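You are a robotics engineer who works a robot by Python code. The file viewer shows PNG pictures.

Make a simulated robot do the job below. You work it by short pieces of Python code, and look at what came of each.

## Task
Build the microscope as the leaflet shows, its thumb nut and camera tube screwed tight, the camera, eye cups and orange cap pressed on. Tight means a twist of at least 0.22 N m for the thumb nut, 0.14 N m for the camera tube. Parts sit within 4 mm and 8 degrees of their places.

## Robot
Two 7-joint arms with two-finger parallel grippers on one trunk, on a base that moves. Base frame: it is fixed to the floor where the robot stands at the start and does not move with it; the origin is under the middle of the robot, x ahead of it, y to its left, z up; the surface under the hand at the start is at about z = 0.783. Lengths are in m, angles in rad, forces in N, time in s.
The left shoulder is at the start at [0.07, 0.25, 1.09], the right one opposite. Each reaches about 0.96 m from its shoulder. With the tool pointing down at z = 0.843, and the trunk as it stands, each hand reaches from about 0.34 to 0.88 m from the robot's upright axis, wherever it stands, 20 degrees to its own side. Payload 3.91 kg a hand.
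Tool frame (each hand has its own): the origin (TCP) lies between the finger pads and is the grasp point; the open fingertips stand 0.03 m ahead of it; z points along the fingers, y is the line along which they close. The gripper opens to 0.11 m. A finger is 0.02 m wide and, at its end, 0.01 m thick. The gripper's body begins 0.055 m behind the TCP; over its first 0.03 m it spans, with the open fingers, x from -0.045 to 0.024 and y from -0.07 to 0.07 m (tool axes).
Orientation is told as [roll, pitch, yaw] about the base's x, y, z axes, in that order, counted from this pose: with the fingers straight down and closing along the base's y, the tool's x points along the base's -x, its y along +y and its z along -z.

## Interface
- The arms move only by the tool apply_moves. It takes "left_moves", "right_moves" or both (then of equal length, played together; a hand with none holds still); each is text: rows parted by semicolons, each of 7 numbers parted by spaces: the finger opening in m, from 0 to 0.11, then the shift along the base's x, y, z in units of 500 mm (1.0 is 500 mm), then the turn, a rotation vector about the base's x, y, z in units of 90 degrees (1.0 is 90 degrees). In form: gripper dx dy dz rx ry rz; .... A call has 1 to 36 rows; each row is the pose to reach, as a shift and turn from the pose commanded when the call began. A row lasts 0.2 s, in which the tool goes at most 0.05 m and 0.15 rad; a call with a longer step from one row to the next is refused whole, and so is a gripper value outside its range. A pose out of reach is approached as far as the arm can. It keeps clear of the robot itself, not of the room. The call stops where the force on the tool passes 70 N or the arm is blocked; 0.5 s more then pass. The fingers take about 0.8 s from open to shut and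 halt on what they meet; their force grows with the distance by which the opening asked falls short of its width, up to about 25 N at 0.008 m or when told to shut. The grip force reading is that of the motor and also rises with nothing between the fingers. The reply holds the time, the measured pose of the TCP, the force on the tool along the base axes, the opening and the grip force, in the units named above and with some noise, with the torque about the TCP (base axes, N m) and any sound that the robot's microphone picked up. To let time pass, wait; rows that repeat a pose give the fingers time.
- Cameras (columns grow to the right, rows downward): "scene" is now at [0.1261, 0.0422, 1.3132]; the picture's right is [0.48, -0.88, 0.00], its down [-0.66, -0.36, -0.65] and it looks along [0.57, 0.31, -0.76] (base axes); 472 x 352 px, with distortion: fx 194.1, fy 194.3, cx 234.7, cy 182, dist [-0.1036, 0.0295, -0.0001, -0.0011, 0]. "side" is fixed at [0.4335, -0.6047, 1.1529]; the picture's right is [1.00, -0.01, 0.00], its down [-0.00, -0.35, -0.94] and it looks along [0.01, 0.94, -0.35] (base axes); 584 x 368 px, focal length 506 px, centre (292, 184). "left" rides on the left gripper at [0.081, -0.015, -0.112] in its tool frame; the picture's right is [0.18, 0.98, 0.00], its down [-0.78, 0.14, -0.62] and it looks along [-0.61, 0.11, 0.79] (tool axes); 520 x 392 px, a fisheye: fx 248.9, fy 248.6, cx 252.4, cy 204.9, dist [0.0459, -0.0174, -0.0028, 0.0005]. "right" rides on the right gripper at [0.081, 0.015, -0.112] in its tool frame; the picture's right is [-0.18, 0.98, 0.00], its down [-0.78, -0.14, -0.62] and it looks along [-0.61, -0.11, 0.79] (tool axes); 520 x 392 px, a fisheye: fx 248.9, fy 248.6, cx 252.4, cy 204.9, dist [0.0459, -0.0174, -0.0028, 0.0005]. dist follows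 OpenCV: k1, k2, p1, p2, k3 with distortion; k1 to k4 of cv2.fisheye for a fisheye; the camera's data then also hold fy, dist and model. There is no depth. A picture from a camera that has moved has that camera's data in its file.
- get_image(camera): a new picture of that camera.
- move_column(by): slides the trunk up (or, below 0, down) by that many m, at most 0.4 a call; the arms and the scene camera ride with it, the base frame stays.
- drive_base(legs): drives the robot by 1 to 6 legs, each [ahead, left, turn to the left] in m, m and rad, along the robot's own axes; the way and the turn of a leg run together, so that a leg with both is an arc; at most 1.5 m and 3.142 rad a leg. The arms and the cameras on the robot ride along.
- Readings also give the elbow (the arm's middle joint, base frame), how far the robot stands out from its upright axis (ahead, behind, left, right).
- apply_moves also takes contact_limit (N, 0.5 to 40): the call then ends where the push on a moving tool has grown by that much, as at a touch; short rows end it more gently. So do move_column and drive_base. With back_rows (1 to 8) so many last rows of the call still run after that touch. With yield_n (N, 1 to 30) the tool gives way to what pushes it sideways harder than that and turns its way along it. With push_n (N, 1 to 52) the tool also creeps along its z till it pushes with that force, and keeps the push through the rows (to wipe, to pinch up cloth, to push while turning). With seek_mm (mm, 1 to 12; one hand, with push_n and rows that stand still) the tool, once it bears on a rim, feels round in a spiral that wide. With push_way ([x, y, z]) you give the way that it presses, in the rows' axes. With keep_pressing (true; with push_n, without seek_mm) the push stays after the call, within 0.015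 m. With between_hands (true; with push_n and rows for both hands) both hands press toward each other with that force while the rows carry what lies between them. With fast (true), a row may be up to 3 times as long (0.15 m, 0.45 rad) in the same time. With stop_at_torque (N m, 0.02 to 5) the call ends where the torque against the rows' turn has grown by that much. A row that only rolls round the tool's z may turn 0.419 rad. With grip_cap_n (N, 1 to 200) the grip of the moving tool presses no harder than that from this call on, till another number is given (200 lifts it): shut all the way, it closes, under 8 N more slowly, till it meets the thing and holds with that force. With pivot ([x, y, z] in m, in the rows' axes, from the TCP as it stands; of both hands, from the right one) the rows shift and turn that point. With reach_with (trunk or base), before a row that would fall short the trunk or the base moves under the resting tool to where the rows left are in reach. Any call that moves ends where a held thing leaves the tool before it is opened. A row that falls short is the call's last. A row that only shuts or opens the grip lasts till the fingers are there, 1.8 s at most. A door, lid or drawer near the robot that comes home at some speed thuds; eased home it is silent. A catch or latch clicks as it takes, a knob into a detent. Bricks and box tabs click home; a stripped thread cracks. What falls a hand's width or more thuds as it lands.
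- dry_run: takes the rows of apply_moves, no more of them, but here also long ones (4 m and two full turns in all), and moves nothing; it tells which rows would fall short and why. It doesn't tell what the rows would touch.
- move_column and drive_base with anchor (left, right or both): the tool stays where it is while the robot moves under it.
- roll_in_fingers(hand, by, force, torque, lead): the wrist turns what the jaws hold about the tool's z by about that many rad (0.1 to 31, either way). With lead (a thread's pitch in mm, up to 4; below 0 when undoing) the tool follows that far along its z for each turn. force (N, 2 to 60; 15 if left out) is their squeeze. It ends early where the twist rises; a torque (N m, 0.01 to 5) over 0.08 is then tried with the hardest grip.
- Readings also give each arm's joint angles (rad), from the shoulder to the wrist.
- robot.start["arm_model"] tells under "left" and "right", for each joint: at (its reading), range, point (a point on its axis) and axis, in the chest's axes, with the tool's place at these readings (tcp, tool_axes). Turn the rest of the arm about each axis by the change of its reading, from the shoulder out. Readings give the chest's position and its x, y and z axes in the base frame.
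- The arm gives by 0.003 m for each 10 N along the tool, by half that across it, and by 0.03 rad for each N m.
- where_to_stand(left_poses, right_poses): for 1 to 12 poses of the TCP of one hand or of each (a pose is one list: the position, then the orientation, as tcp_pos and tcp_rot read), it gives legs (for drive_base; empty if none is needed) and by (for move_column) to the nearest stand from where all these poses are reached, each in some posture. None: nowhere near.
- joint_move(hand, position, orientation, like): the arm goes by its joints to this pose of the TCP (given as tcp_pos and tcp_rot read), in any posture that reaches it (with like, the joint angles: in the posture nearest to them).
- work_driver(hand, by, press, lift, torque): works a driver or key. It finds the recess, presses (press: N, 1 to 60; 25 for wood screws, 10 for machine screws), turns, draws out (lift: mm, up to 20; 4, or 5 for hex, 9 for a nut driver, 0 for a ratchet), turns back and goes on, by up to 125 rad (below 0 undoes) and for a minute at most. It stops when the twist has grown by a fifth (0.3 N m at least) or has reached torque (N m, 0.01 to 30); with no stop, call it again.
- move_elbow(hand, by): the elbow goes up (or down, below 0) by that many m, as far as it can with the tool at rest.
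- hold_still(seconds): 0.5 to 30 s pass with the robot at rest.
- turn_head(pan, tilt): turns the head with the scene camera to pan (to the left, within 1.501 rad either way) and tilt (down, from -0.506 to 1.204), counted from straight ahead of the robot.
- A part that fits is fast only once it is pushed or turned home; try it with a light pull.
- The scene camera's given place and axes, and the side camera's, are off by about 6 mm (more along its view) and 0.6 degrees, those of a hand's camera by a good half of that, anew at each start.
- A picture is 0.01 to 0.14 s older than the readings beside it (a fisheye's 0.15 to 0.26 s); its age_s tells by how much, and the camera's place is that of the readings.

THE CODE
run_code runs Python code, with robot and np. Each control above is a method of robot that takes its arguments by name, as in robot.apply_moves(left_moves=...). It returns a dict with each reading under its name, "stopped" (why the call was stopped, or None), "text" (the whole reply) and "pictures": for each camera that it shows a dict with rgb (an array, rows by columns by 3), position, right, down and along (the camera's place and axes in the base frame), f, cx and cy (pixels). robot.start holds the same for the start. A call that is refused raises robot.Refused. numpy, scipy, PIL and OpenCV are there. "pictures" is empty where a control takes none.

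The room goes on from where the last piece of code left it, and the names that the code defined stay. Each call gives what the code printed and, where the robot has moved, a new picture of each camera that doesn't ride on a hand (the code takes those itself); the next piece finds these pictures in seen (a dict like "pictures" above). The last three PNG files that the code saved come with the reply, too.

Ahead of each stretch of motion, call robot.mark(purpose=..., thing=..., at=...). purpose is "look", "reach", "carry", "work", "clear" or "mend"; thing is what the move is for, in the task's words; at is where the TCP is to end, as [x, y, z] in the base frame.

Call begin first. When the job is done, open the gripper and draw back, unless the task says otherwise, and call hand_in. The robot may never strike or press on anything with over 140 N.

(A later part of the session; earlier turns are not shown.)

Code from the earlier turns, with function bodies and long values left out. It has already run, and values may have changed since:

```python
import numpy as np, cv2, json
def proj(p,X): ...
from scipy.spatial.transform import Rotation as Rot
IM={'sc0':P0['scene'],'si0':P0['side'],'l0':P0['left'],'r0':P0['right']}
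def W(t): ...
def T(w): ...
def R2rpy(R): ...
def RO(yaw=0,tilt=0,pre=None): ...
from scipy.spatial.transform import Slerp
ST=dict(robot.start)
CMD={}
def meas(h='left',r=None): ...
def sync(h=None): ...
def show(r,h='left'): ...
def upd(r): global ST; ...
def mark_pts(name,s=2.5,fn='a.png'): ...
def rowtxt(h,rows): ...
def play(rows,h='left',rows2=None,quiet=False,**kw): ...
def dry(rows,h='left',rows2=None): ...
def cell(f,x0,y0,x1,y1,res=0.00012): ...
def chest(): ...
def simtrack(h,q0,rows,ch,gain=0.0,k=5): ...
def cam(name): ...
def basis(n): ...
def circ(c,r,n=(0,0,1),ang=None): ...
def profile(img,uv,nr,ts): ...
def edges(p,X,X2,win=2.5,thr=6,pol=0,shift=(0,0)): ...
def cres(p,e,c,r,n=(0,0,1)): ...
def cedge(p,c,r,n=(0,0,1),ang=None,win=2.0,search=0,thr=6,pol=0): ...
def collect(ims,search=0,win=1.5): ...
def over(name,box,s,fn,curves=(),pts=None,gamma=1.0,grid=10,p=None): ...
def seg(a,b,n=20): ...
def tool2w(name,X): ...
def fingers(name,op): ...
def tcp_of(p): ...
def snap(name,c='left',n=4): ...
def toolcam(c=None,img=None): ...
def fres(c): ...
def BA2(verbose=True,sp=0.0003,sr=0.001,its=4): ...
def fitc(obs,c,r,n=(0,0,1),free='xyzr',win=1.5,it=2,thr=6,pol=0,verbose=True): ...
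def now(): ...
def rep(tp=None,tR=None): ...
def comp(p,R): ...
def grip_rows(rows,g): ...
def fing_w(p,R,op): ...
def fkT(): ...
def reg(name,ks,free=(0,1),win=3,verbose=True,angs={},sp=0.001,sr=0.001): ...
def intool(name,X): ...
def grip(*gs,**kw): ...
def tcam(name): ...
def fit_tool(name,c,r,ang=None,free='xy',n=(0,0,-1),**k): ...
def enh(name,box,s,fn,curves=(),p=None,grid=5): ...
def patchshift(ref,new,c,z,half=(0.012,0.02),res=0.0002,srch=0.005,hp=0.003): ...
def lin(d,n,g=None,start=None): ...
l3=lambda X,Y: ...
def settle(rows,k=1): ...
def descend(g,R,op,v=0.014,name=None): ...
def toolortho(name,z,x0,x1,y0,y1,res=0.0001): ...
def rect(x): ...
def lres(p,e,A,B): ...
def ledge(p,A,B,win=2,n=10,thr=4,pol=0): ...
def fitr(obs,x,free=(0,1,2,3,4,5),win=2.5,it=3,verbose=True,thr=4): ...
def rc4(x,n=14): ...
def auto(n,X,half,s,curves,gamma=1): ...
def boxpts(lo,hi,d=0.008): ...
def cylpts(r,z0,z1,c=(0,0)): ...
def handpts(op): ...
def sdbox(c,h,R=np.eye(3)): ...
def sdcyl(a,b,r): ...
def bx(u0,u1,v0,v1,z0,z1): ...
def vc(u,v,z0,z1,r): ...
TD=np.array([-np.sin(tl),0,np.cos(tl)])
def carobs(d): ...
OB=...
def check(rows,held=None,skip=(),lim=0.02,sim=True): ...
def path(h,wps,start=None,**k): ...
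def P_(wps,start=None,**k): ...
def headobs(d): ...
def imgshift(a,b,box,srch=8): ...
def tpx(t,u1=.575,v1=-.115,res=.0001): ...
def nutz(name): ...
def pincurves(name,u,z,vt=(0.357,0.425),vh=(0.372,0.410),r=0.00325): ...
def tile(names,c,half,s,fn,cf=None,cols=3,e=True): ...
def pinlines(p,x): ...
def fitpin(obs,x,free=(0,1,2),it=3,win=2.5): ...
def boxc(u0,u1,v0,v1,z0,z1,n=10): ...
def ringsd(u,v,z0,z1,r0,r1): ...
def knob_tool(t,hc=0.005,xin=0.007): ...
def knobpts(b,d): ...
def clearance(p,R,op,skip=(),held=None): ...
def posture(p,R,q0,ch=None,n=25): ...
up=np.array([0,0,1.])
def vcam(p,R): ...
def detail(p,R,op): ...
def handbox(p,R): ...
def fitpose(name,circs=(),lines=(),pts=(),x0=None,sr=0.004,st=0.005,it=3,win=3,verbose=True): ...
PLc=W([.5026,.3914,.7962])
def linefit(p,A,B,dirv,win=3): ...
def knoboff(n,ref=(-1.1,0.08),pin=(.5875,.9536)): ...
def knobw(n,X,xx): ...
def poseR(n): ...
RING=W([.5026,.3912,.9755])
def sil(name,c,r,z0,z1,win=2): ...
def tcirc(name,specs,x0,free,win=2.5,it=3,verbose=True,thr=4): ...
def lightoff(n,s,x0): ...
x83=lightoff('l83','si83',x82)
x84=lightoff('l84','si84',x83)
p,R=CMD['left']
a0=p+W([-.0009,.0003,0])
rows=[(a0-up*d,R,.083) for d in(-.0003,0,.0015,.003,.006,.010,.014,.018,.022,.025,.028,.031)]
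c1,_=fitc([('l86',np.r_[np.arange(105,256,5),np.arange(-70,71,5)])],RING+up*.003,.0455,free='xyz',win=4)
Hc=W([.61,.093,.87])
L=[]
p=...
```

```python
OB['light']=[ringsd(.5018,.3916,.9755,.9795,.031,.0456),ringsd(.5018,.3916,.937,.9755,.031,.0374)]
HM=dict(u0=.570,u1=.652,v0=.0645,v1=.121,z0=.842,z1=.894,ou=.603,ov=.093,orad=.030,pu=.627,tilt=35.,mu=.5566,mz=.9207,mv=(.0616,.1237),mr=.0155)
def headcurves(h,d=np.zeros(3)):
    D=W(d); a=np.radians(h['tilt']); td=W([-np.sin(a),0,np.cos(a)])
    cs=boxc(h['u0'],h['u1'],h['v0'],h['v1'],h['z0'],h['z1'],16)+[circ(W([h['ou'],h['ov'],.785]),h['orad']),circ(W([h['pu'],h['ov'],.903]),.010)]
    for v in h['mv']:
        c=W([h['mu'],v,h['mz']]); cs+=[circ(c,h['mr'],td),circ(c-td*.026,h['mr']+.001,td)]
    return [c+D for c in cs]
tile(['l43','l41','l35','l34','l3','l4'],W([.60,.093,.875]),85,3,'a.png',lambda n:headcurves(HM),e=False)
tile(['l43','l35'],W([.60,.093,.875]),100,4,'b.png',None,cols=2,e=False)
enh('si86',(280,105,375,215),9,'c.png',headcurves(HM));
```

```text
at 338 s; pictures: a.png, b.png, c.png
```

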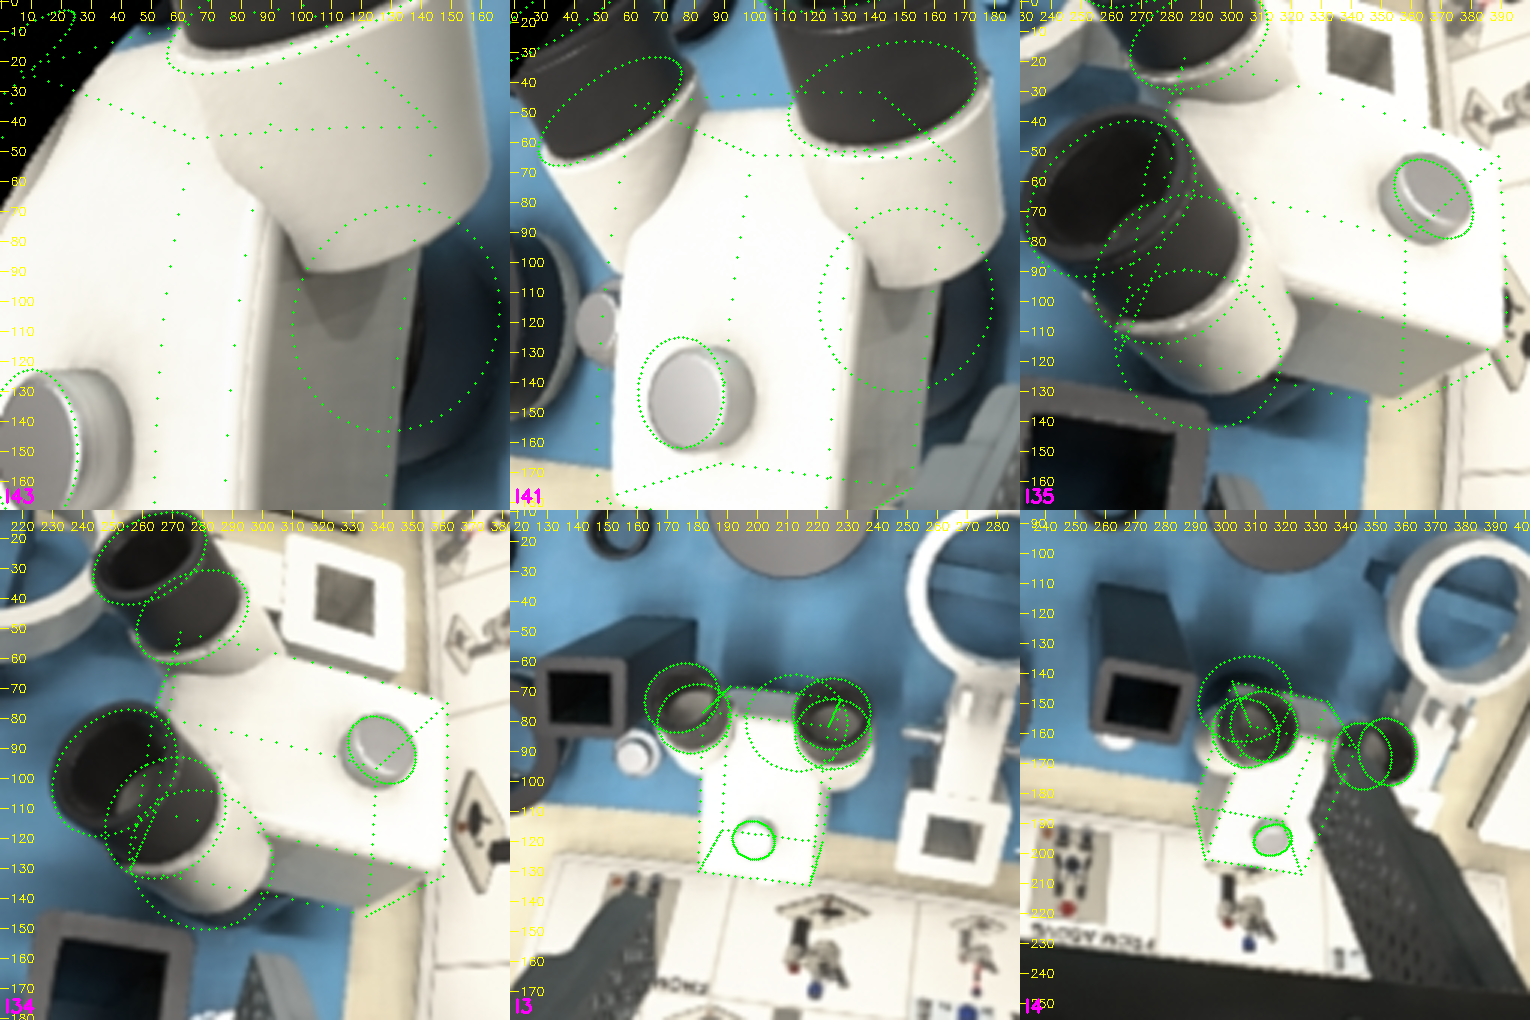

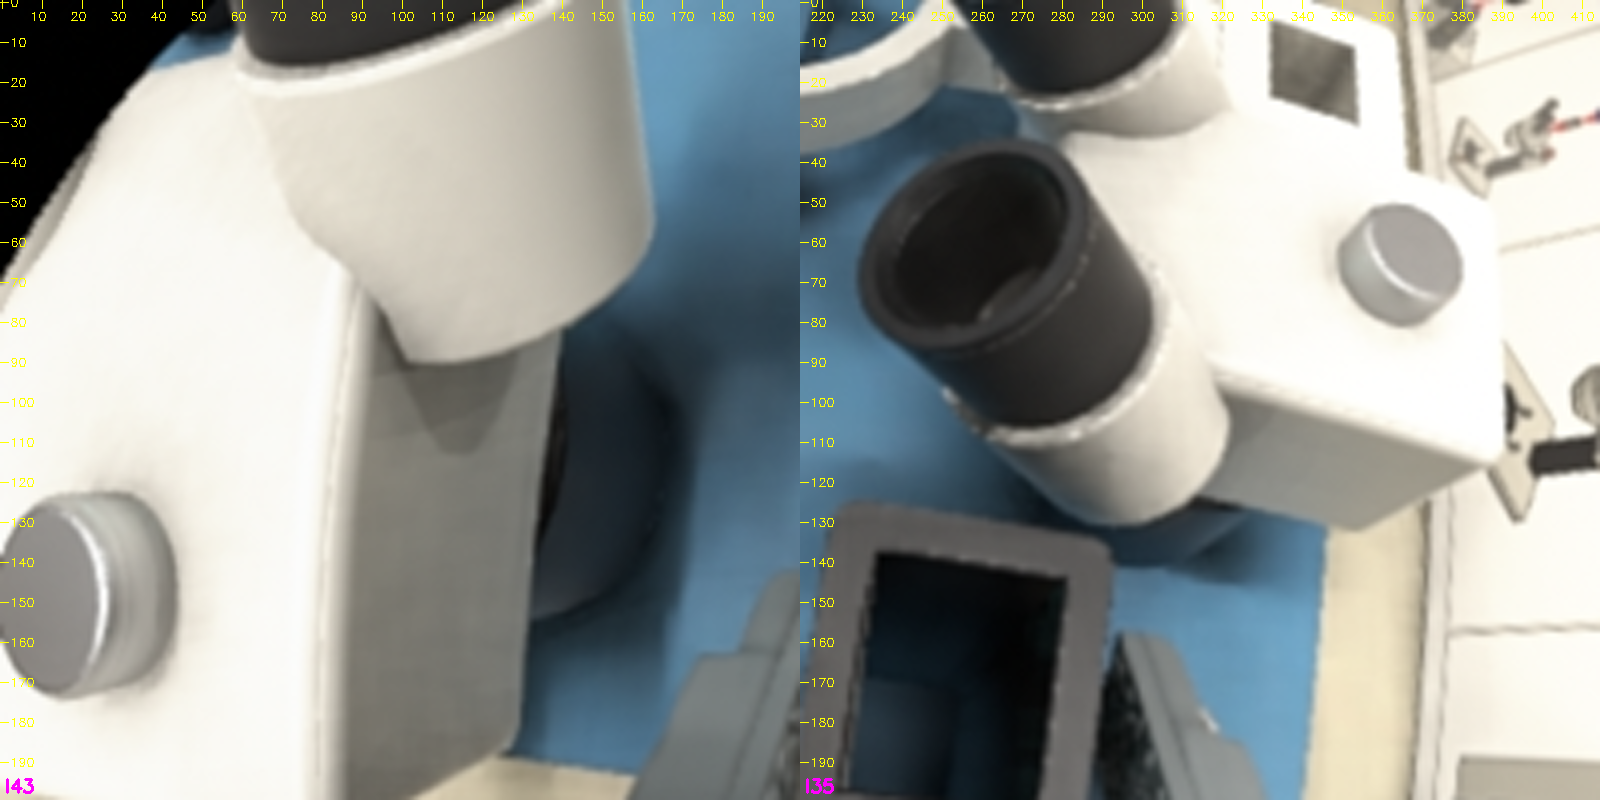

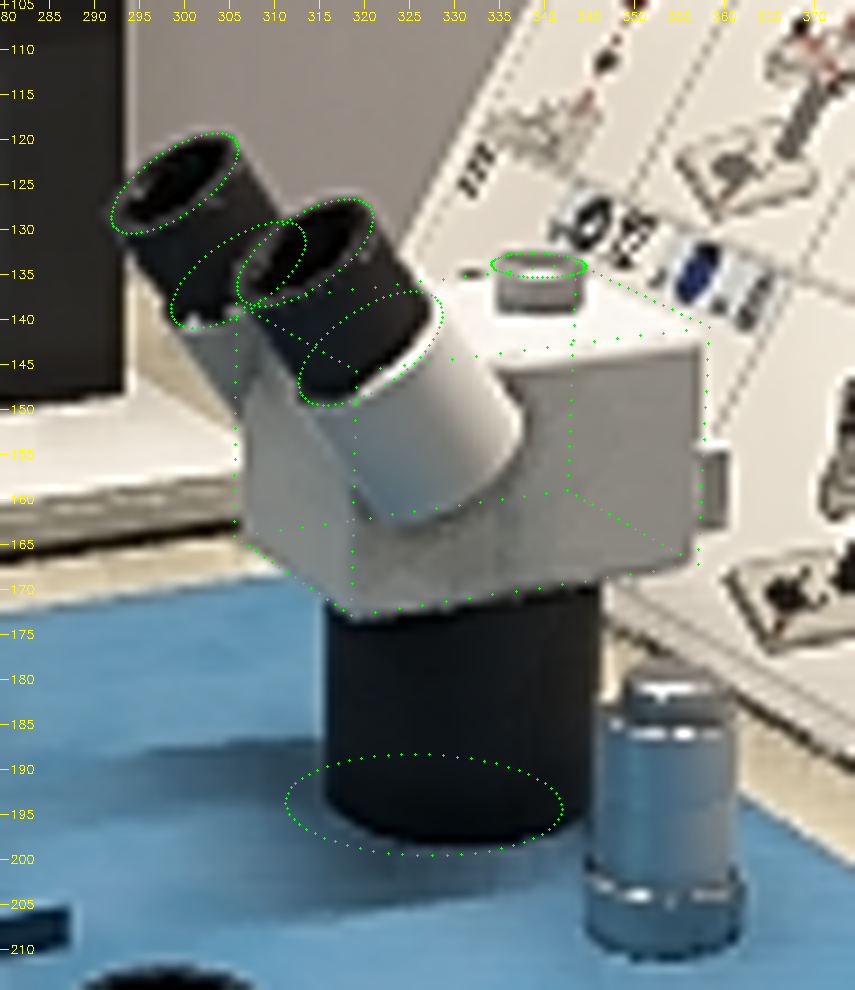

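```python
HM.update(u0=.571,u1=.651,z1=.893,ou=.611)
print(sil('si86',W([.611,.093,0]),.030,.80,.835,win=3))
def headobs2(d):
    d=np.array(d); return [bx(.571+d[0],.651+d[0],.0645+d[1],.121+d[1],.842+d[2],.894+d[2]),vc(.611+d[0],.093+d[1],.785+d[2],.843+d[2],.0303),vc(.627+d[0],.093+d[1],.89+d[2],.904+d[2],.0102),bx(.65+d[0],.671+d[0],.087+d[1],.099+d[1],.846+d[2],.866+d[2])]+[sdcyl(np.array([.5566,v,.9207])+d,np.array([.5566,v,.9207])+d-TD*.058,.0172) for v in(.0616,.1237)]
OB['head']=headobs2([0,0,0]); print(TD)
gH=W([.6205,.0928,.8815]); RH=RO(0)
p0,R0c=CMD['left']
wps=[(p0+up*.06,R0c,.102),(W([.58,.20,1.06]),RH,.08),(gH+up*.13,RH,.078),(gH+up*.055,RH,.078)]
rows=settle(P_(wps,blend=[.04,.08,.06],slow0=(.008,.012)))
Q=check(rows+P_([(gH,RH,.072)],start=rows[-1]),lim=.03)
robot.mark(purpose="reach",thing="head",at=[float(k) for k in gH])
play(rows); rep(); snap('l87',n=6)
over('l87',(130,20,390,240),4,'a.png',headcurves(HM)+fingers('l87',ST['left_opening']));
```

```text
([np.float64(0.69), np.float64(0.3)], 'mid 0.49', 'r 29.80', array([ 0.8798, -0.4754,  0.    ]))
[-0.5736  0.      0.8192]
22 rows; near: {'fing-carrier': (5.4, 0), 'fing-light': (4.2, 0), 'fing-head': (7.0, 21), 'body-head': (23.8, 21), 'fing-tube': (26.0, 21)}
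  q end [ 1.3   1.05 -1.69  1.57  1.43 -1.22  0.96] min margin [1.42 0.78 0.88 0.65 1.27 0.41 2.04]
t=341.0 stop: None | T [0.619  0.0923 0.938 ] rot [-0.23 -0.23  0.36] F [ 0.9 -0.   0. ] M [-0.01  0.01 -0.02] open 0.0789 grip 0.1
   q [1.367, 1.101, -1.632, 1.665, 1.452, -1.33, 0.984] elbow [0.3974 0.3765 1.2158]
    left joints allow a turn about the tool's z of: [3.84, -1.92]
   err mm [-1.5 -0.5  1.5] deg [-0.23 -0.23  0.36]
now T [0.6195 0.0927 0.9379] rot [-0.27 -0.11  0.38] | vs cmd mm [-1.  -0.1  1.4] deg [-0.27 -0.11  0.38]
at 341 s; pictures: scene, side, a.png
```

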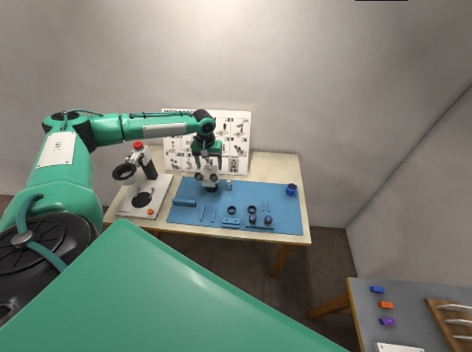

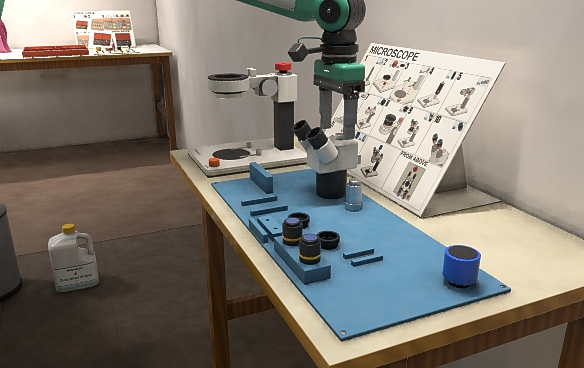

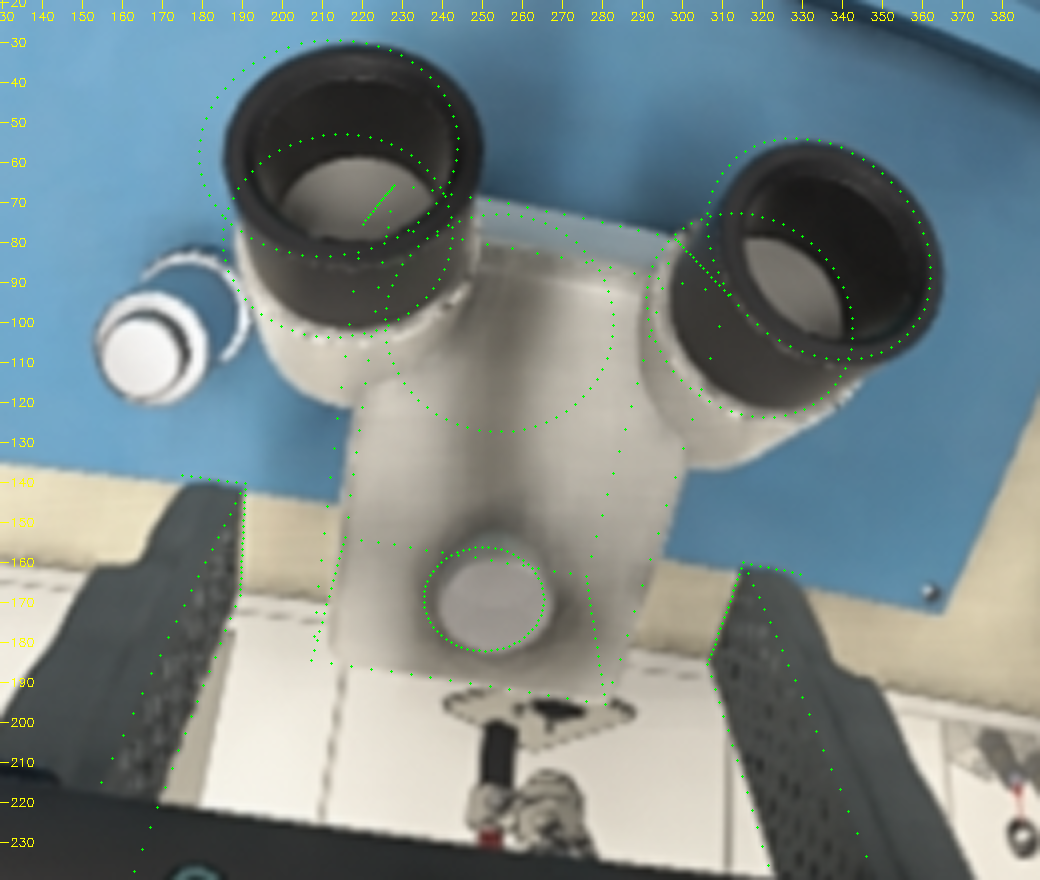

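```python
TDw=W(TD)
mR,rR=fitc([('l87',np.arange(95,266,5))],W([.5570,.0645,.9207]),.0155,TDw,free='xyr',win=4)
mL,rLm=fitc([('l87',np.arange(95,266,5))],W([.5570,.1245,.9207]),.0155,TDw,free='xyr',win=4)
iR,riR=fitc([('l87',np.arange(-70,71,5))],mR,.0122,TDw,free='xyr',win=2.5,thr=3)
iL,riL=fitc([('l87',np.arange(-70,71,5))],mL,.0122,TDw,free='xyr',win=2.5,thr=3)
po,rpo=fitc([('l87',np.arange(0,360,8))],W([.627,.0942,.903]),.0095,free='xyr',win=3,thr=3)
p=cam('l87')
for u0,u1 in((.608,.625),(.628,.648)):
    print('right',linefit(p,W([u0,.0665,.892]),W([u1,.0665,.892]),W([0,1,0])),'left',linefit(p,W([u0,.122,.892]),W([u1,.122,.892]),W([0,1,0])))
print('front bottom',linefit(p,W([.571,.08,.842]),W([.571,.095,.842]),W([1,0,0])),linefit(p,W([.571,.095,.842]),W([.571,.11,.842]),W([1,0,0])),'rear top',linefit(p,W([.651,.07,.893]),W([.651,.118,.893]),W([1,0,0])))
cs=[circ(mR,rR,TDw),circ(mL,rLm,TDw),circ(iR,riR,TDw),circ(iL,riL,TDw),circ(po,rpo)]+[circ(m-TDw*.024,.012,TDw) for m in(mR,mL)]
over('l87',(175,20,375,200),6,'a.png',cs,gamma=.55);
```

```text
fit [0.5568 0.0646 0.9206] r 0.0157 n [35] med 0.03
fit [0.5568 0.1256 0.9206] r 0.0158 n [35] med 0.09
fit [0.5574 0.0649 0.921 ] r 0.0118 n [29] med 0.19
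fit [0.5567 0.1259 0.9205] r 0.0131 n [29] med 0.10
fit [0.6278 0.0951 0.903 ] r 0.0092 n [45] med 0.18
right (np.float64(0.06), 14) left (np.float64(0.94), 14)
right (np.float64(0.37), 14) left (np.float64(0.71), 14)
front bottom (np.float64(-0.43), 14) (np.float64(-0.34), 14) rear top (np.float64(-0.12), 14)
at 341 s; pictures: a.png
```

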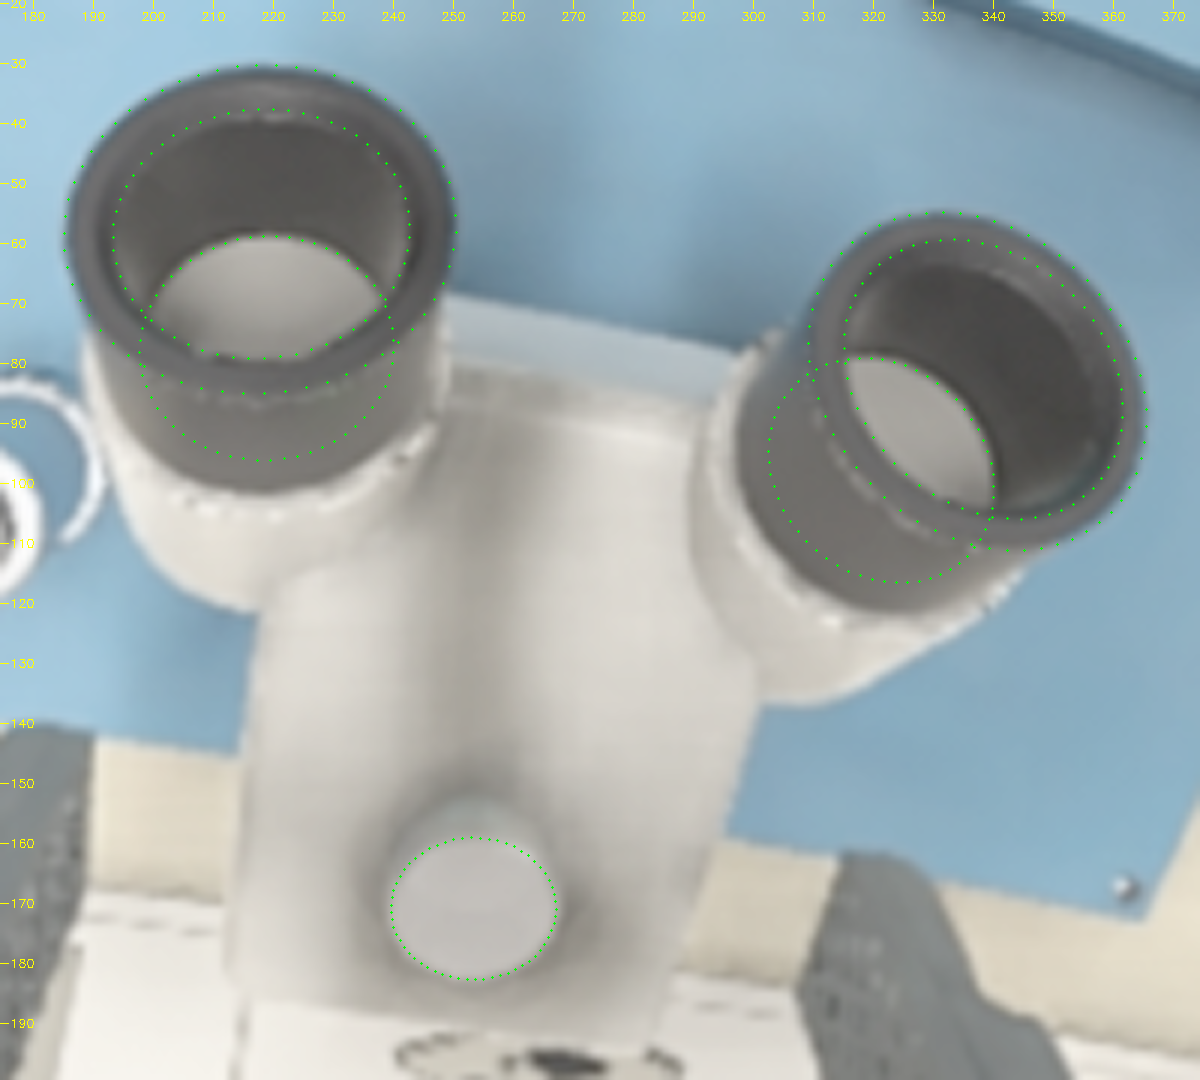

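```python
pn,Rn=IM['l87']['tcp']; pm,Rm=meas('left'); CMD['left']=(CMD['left'][0]*.4+(pn+pm)*.3,Slerp([0,1],Rot.from_matrix([Rn,Rm]))(.5).as_matrix())
gH=W([.6205,.0945,.8815])
descend(gH,RH,.070,v=.018,name='l88')
def headfit(n,mR0,mL0,po0,win=3):
    a,_=fitc([(n,np.arange(95,266,5))],mR0,.01575,TDw,free='xyz',win=win,verbose=False); b,_=fitc([(n,np.arange(95,266,5))],mL0,.01575,TDw,free='xyz',win=win,verbose=False)
    c,_=fitc([(n,np.arange(0,360,8))],po0,.0092,free='xy',win=win,thr=3,verbose=False)
    print(n,T(a),T(b),T(c)); return a,b,c
po2,_=fitc([('l88',np.arange(0,360,8))],po,.0092,free='xyz',win=4,thr=3); print(intool('l88',po2)*1000)
over('l88',(90,0,430,260),3,'a.png',[circ(mR,rR,TDw),circ(mL,rLm,TDw),circ(po2,rpo)]+boxc(.571,.651,.0667,.1228,.842,.893,16)+fingers('l88',ST['left_opening']),gamma=.8)
snap('si88','side',n=8); enh('si88',(280,85,375,215),8,'b.png');
```

```text
t=342.5 stop: None | T [0.6198 0.094  0.8826] rot [-0.11  0.23  0.02] F [0.3 0.1 0. ] M [-0.02 -0.   -0.02] open 0.0706 grip 0.0
   q [1.309, 1.066, -1.686, 1.602, 1.429, -1.23, 0.965] elbow [0.4024 0.3739 1.1997]
    left joints allow a turn about the tool's z of: [3.84, -1.92]
   err mm [-0.7 -0.5  1.1] deg [-0.11  0.23  0.02]
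now T [0.6204 0.0961 0.8822] rot [-0.15  0.32  0.05] | vs cmd mm [-0.1  1.6  0.7] deg [-0.15  0.32  0.05]
fit [0.6264 0.0952 0.907 ] r 0.0092 n [20] med 0.30
[ -5.9072  -0.9373 -24.859 ]
at 343 s; pictures: scene, side, a.png, b.png
```

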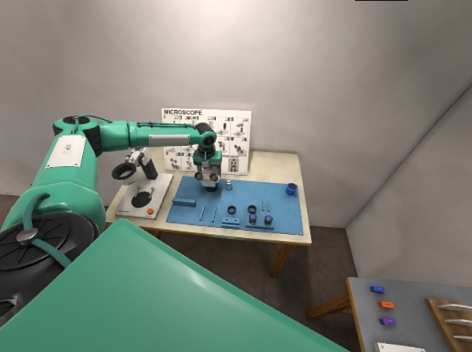

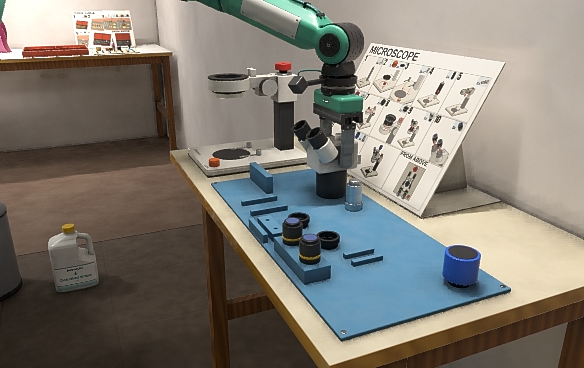

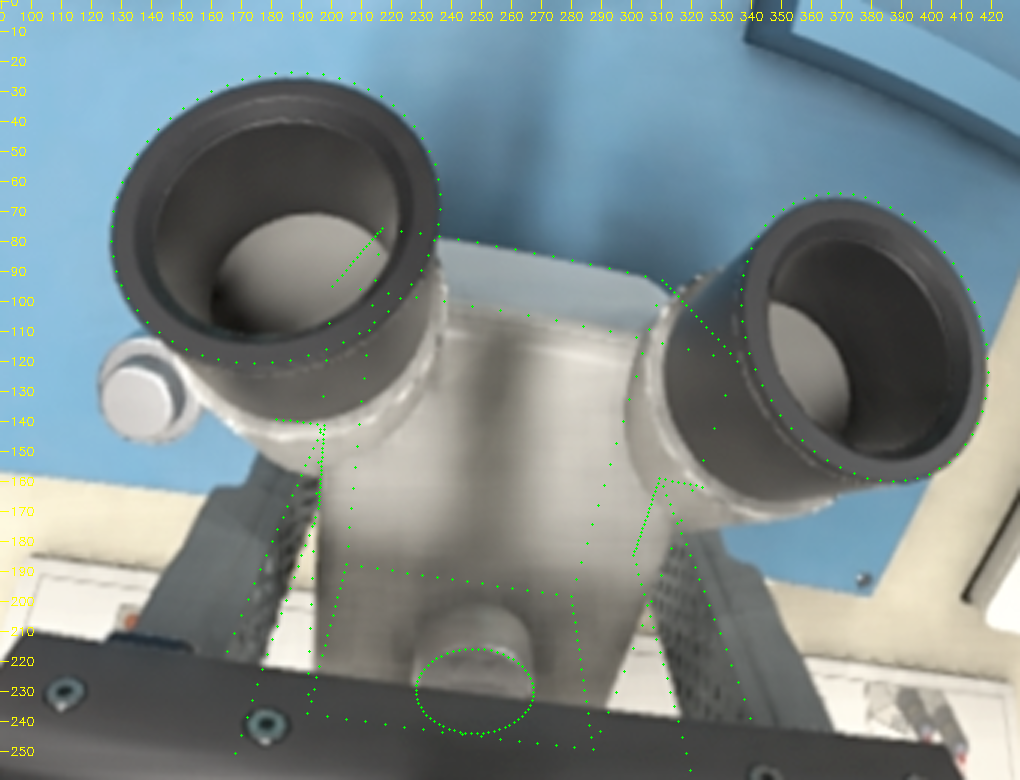

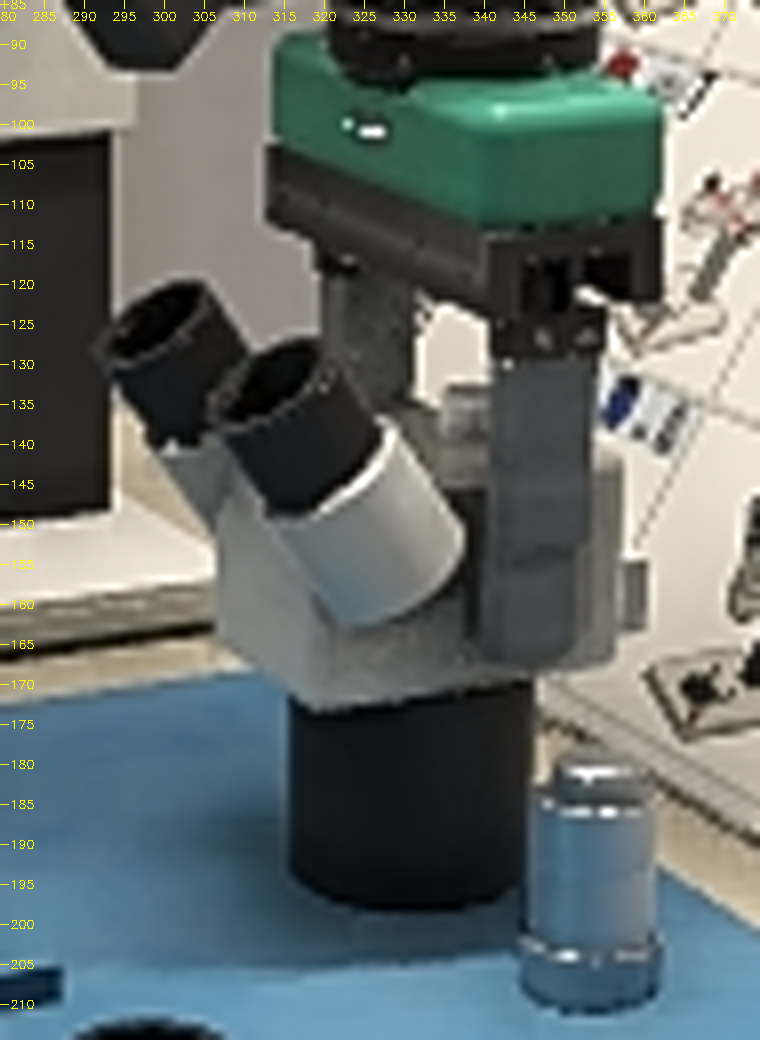

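```python
grip(.061,.044); snap('l89',n=8); rep()
tdt=RH.T@TDw
def mouths_tool(n,a0,b0,win=3):
    a,_=fit_tool(n,a0,.0157,np.arange(0,360,5)[np.abs(np.arange(0,360,5)-180)<100],free='xyz',n=tdt,win=win)
    b,_=fit_tool(n,b0,.0157,np.arange(0,360,5)[np.abs(np.arange(0,360,5)-180)<100],free='xyz',n=tdt,win=win); return a,b
print('expected',intool('l88',mR)*1000,intool('l88',mL)*1000)
a88,b88=mouths_tool('l88',intool('l88',mR),intool('l88',mL))
a89,b89=mouths_tool('l89',a88,b88,win=4)
print('objective bottom in tool (l88)',intool('l88',W([.611,.095,.785]))*1000)
snap('si89','side',n=8); print(sil('si89',W([.611,.095,0]),.030,.80,.835,win=3))
```

```text
t=343.5 stop: None | T [0.6186 0.0931 0.8824] rot [-0.06 -0.29 -0.04] F [ 0.9 -2.9  0. ] M [-0.05  0.03  0.03] open 0.0579 grip 25.2
   q [1.309, 1.068, -1.688, 1.609, 1.421, -1.227, 0.974] elbow [0.4024 0.3739 1.1997]
    left_mean force: [0.4, -0.53, 0.05] / right_mean force: [0.03, -0.2, 0.15] / left joints allow a turn about the tool's z of: [3.84, -1.92]
   err mm [-1.9 -1.4  0.9] deg [-0.06 -0.29 -0.04]
now T [0.6192 0.0939 0.8837] rot [-0.07 -0.13  0.03] | vs cmd mm [-1.3 -0.6  2.2] deg [-0.07 -0.13  0.03]
expected [ 63.7976 -31.4725 -37.9075] [ 63.7265  29.4971 -38.0771]
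tool [ 63.15 -31.39 -38.49] r 15.70
tool [ 63.32  29.9  -37.68] r 15.70
tool [ 62.87 -30.42 -39.37] r 15.70
tool [ 63.08  31.03 -38.43] r 15.70
objective bottom in tool (l88) [ 8.8121 -0.8035 97.2659]
([np.float64(1.58), np.float64(1.07)], 'mid 1.33', 'r 29.75', array([ 0.8802, -0.4745,  0.    ]))
at 344 s; pictures: scene, side
```

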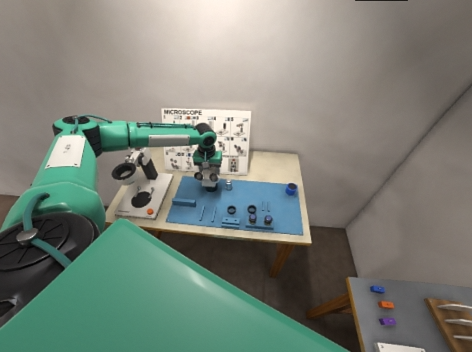

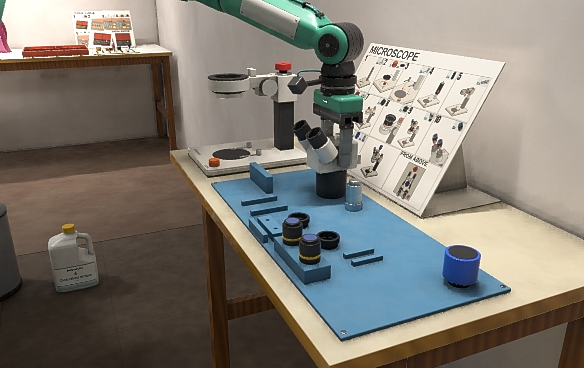

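```python
OBJ=np.array([.0083,0,.0982]); pg,Rg=IM['l89']['tcp']
def totool(P): return (W(P)-W([.611,.095,.785]))@RH+OBJ if P.ndim==1 else np.array([totool(x) for x in P])
Pts=[boxpts([.571,.066,.842],[.651,.124,.894]),boxpts([.65,.089,.846],[.671,.101,.866],.005),cylpts(.03,.785,.842,(.611,.095))]
for v in(.0646,.1256):
    for s in np.arange(0,.06,.01): Pts.append(T(circ(W([.5568,v,.9206])-TDw*s,.017,TDw,np.arange(0,360,20))))
HH=totool(np.vstack(Pts)); OB.pop('head',None)
BORE=W([.5018,.3914,.9795]); RH2=RO(0,0.15)
a=BORE+up*.010-RH2@OBJ
p0,R0c=CMD['left']
wps=[(p0+up*.12,R0c,.044),(W([.535,.22,1.12]),RH2,.044),(a+up*.03,RH2,.044),(a,RH2,.044)]
rows=settle(P_(wps,blend=[.07,.1,.03],slow0=(.01,.010),v=.035))
Q=check(rows,held=HH,lim=.04); d=dry(rows)
if 'every row is in reach' in d['text']:
    robot.mark(purpose="carry",thing="head",at=[float(k) for k in BORE-up*.057-RH2@OBJ])
    play(rows); rep(); snap('l90',n=8); snap('si90','side',n=10)
    a90,b90=mouths_tool('l90',a89,b89)
    over('l90',(90,0,430,260),3,'a.png',[circ(BORE,.0455),circ(BORE,.0308),circ(RING,.0468),tool2w('l90',circ(OBJ,.0298))],gamma=.8)
    enh('si90',(185,0,305,115),9,'b.png')
```

```text
20 rows; near: {'fing-tube': (34.6, 0), 'held-table': (-0.6, 0), 'held-carrier': (15.9, 18), 'held-light': (10.0, 18)}
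  q end [ 1.59  1.82 -1.54  1.84  1.58 -1.63  0.43] min margin [1.32 0.75 0.88 0.57 1.24 0.29 2.04]
20 rows: every row is in reach
t=348.5 stop: None | T [0.5111 0.3895 1.0884] rot [-0.06 -0.34 -0.04] F [-0.  -0.9 -8.2] M [ 0.02 -0.07 -0.01] open 0.0579 grip 24.6
   q [1.6, 1.82, -1.534, 1.859, 1.58, -1.628, 0.438] elbow [0.1624 0.5277 1.2563]
    left joints allow a turn about the tool's z of: [3.316, -2.443]
   err mm [ 1.2 -1.9  0.7] deg [-0.06 -0.19 -0.04]
now T [0.5102 0.391  1.0869] rot [-0.01 -0.23  0.02] | vs cmd mm [ 0.4 -0.4 -0.8] deg [-0.01 -0.08  0.02]
tool [ 62.87 -30.42 -39.37] r 15.70
tool [ 63.07  30.48 -39.25] r 15.70
at 349 s; pictures: scene, side, a.png, b.png
```

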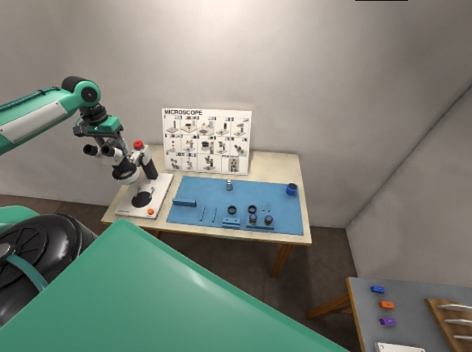

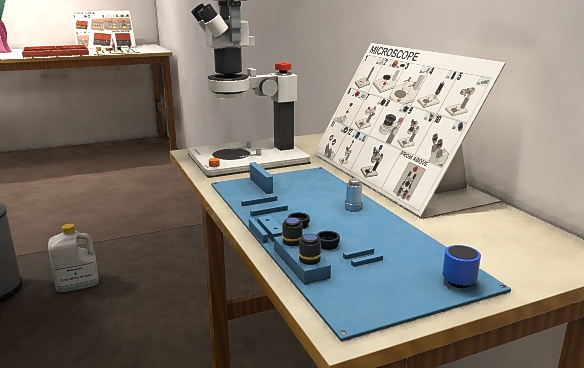

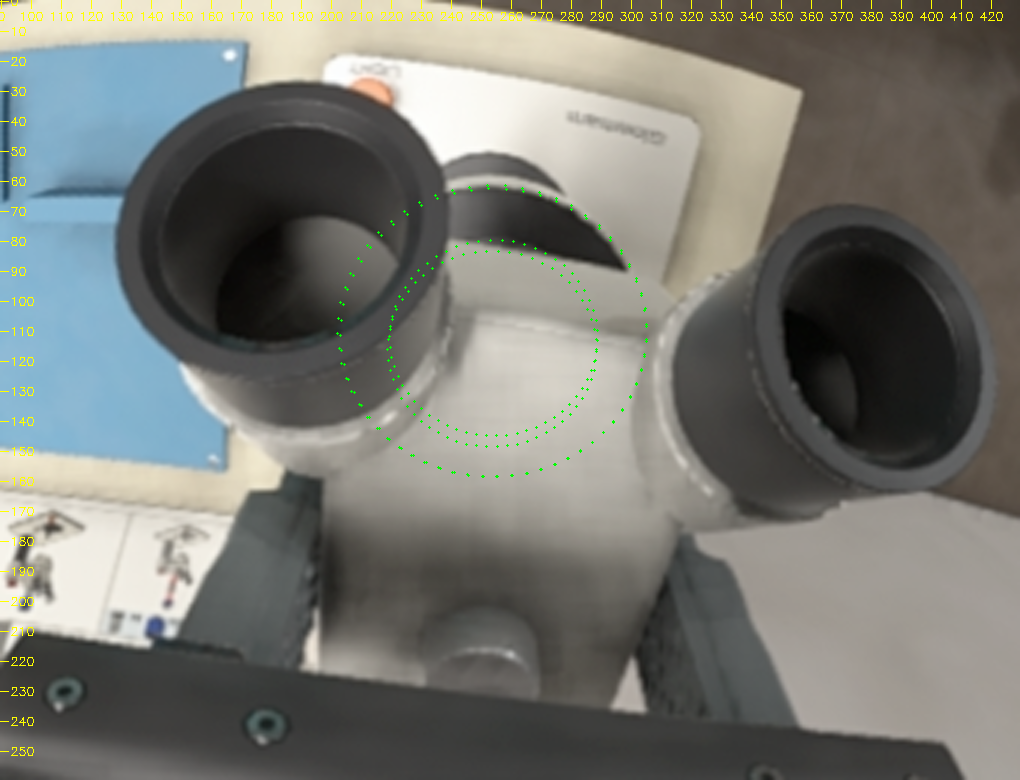

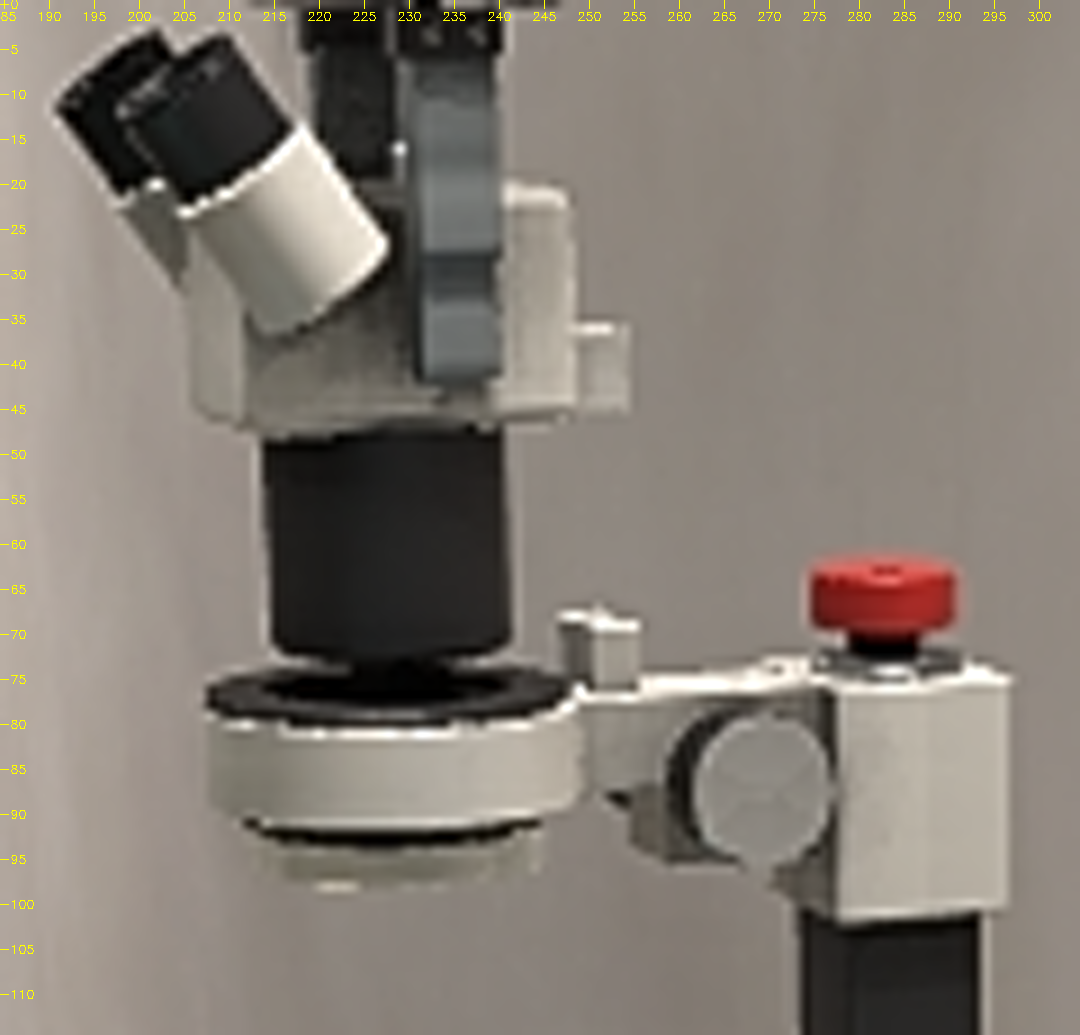

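```python
def headoff(n,s):
    c,_=fitc([(n,np.arange(105,205,3))],BORE,.0455,free='xy',win=2.5); cp,_=fitc([(n,np.arange(130,215,4))],PLc,.045,free='xy',win=2.5)
    O=tool2w(n,OBJ)[0]; print('obj',T(O),'obj-bore',np.round(T(O-c)[:2]*1000,2))
    z=O[2]; print('side: obj low',sil(s,BORE,.0298,max(z+.006,.986),max(z+.026,.998))[1:3],'high',sil(s,BORE,.0298,z+.028,z+.05)[1:3],'ring',sil(s,BORE,.0468,.953,.972)[1:3])
headoff('l90','si90')
p=cam('si86'); 
for s in('si86','si90'):
    print(s,fitc([(s,np.r_[np.arange(130,200,6),np.arange(-40,10,6)])],BORE,.0455,free='x',win=2))
```

```text
fit [0.5013 0.3896 0.9795] r 0.0455 n [26] med 0.18
fit [0.5019 0.3899 0.7962] r 0.0450 n [22] med 0.10
obj [0.5023 0.391  0.9887] obj-bore [1.   1.35]
side: obj low ('mid 1.54', 'r 29.77') high ('mid 0.92', 'r 29.75') ring ('mid 0.81', 'r 46.68')
fit [0.502  0.3914 0.9795] r 0.0455 n [21] med 0.31
si86 (array([0.3102, 0.5559, 0.9795]), np.float64(0.0455))
fit [0.502  0.3914 0.9795] r 0.0455 n [20] med 0.30
si90 (array([0.3102, 0.5559, 0.9795]), np.float64(0.0455))
at 349 s; pictures: none, as the robot has not moved
```

```python
p,R=CMD['left']; a0=p+W([-.0009,-.0009,0])
rows=[(a0-up*d,R,.044) for d in(.002,.005,.008,.011,.014,.018,.023,.028,.033,.038,.043,.048,.052,.056,.060,.063,.066,.069)]
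r=play(rows,contact_limit=4); pn,Rn=rep(); snap('l91',n=8); snap('si91','side',n=10)
print('obj bottom',T(pn+Rn@OBJ))
enh('si91',(185,0,305,115),9,'b.png');
```

```text
t=352.7 stop: stopped in row 18 (left hand): the force on the tool changed by as much as was asked; the commanded pose now lies on the row's line, as far along as the tool got | T [0.5092 0.3912 1.0241] rot [-0.06 -0.29 -0.15] F [ 0.9  0.1 -6.9] M [ 0.01 -0.15  0.  ] open 0.0579 grip 25.1
   q [1.513, 1.82, -1.637, 1.861, 1.546, -1.443, 0.44] elbow [0.1646 0.5301 1.2601]
    left joints allow a turn about the tool's z of: [3.316, -2.443] / stopped in row 18 (left hand): the force on the tool changed by as much as was asked; the commanded pose now lies on the row's line, as far along as the tool got
   err mm [0.2 0.7 5.4] deg [-0.06 -0.14 -0.15]
now T [0.5079 0.3907 1.0232] rot [ 0.01 -0.24 -0.03] | vs cmd mm [-1.3 -0.5 -0.9] deg [0.07 0.04 0.13]
obj bottom [0.5    0.3907 0.925 ]
at 353 s; pictures: scene, side, b.png
```

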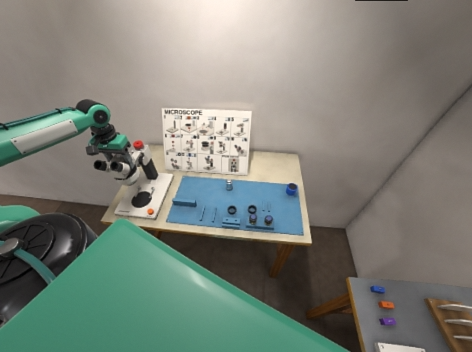

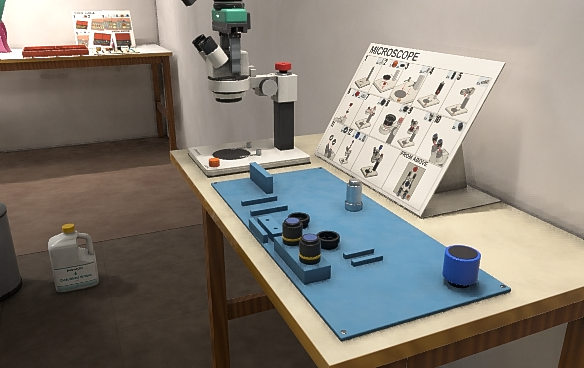

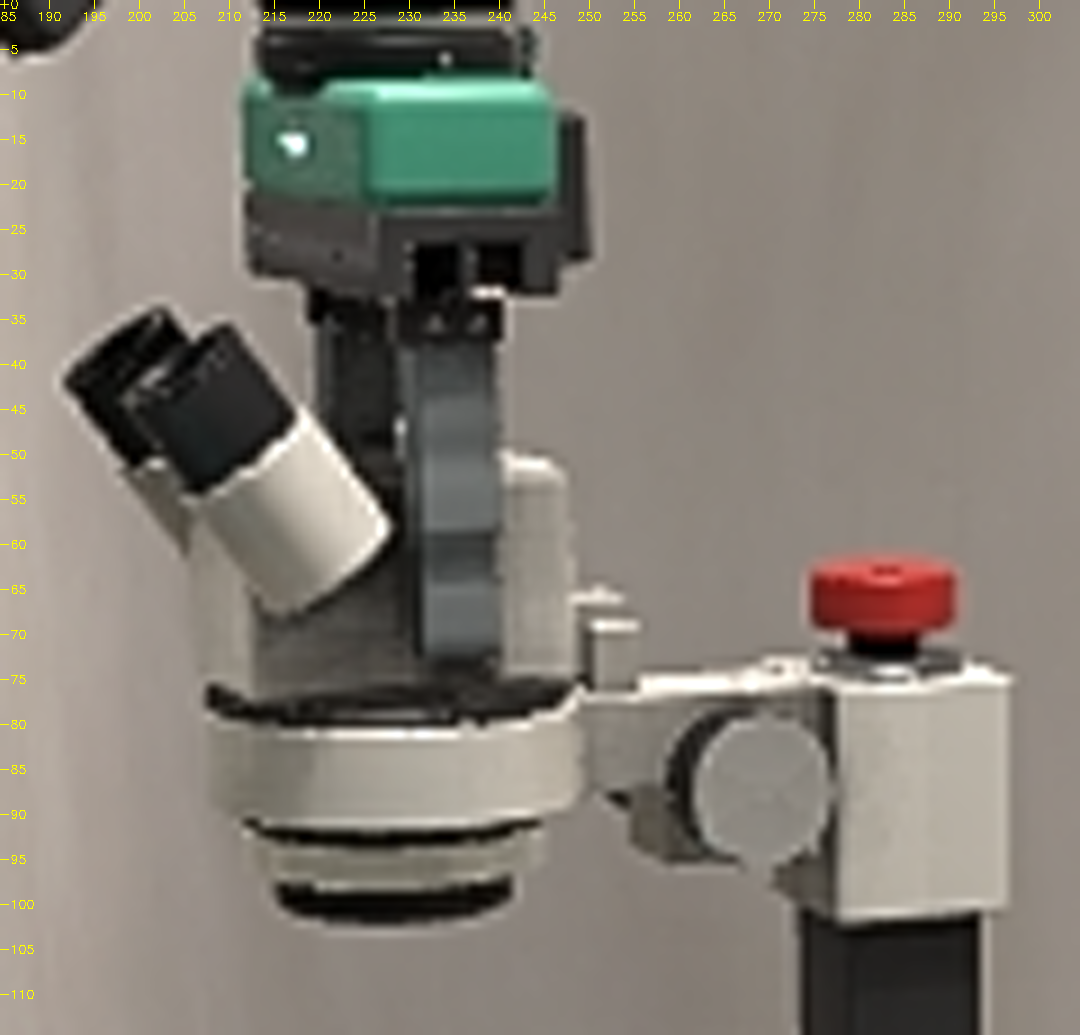

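```python
p,R=CMD['left']
r=play([(p-up*d,R,.044) for d in(.0015,.003,.003,.003)]); rep()
if r['left_force'][2]>-3.5:
    robot.mark(purpose="clear",thing="head",at=[float(k) for k in p+up*.08])
    grip(.070); rep(); snap('l92',n=8); snap('si92','side',n=10)
    enh('si92',(185,0,305,115),9,'b.png')
    a92,b92=mouths_tool('l92',a90,b90,win=5); print(T(tool2w('l92',[a92,b92])))
```

```text
t=353.6 stop: None | T [0.5096 0.3911 1.024 ] rot [ 0.06 -0.29 -0.15] F [-1.   0.4  0.7] M [ 0.04 -0.07  0.03] open 0.0579 grip 25.1
   q [1.51, 1.817, -1.637, 1.855, 1.546, -1.442, 0.438] elbow [0.1648 0.5289 1.2591]
    left_mean force: [-1.5, -0.57, -1.26] / right_mean force: [-0.38, -0.53, -0.11] / left joints allow a turn about the tool's z of: [3.316, -2.443]
   err mm [ 0.4 -0.1  2.9] deg [ 0.11 -0.    0.  ]
now T [0.5083 0.3906 1.0232] rot [ 0.1  -0.27  0.  ] | vs cmd mm [-0.8 -0.6  2.1] deg [0.16 0.02 0.15]
t=355.8 stop: None | T [0.5098 0.3913 1.0235] rot [-0.11 -0.06 -0.15] F [ 0.5  0.2 -0.3] M [-0.    0.02  0.06] open 0.0699 grip 0.0
   q [1.508, 1.815, -1.635, 1.85, 1.552, -1.443, 0.433] elbow [0.164  0.5288 1.2574]
    left_mean force: [0.25, -0.08, -1.54] / right_mean force: [-0.49, -0.17, 0.05] / left joints allow a turn about the tool's z of: [3.316, -2.443]
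   err mm [0.7 0.  2.4] deg [-0.06  0.23 -0.  ]
now T [0.5101 0.3916 1.0232] rot [-0.05  0.   -0.  ] | vs cmd mm [1.  0.4 2.1] deg [0.01 0.29 0.15]
tool [ 63.14 -29.62 -39.04] r 15.70
tool [ 62.5   33.27 -33.73] r 15.70
[[0.447  0.362  1.0623]
 [0.4476 0.4249 1.0569]]
at 356 s; pictures: scene, side, b.png
```

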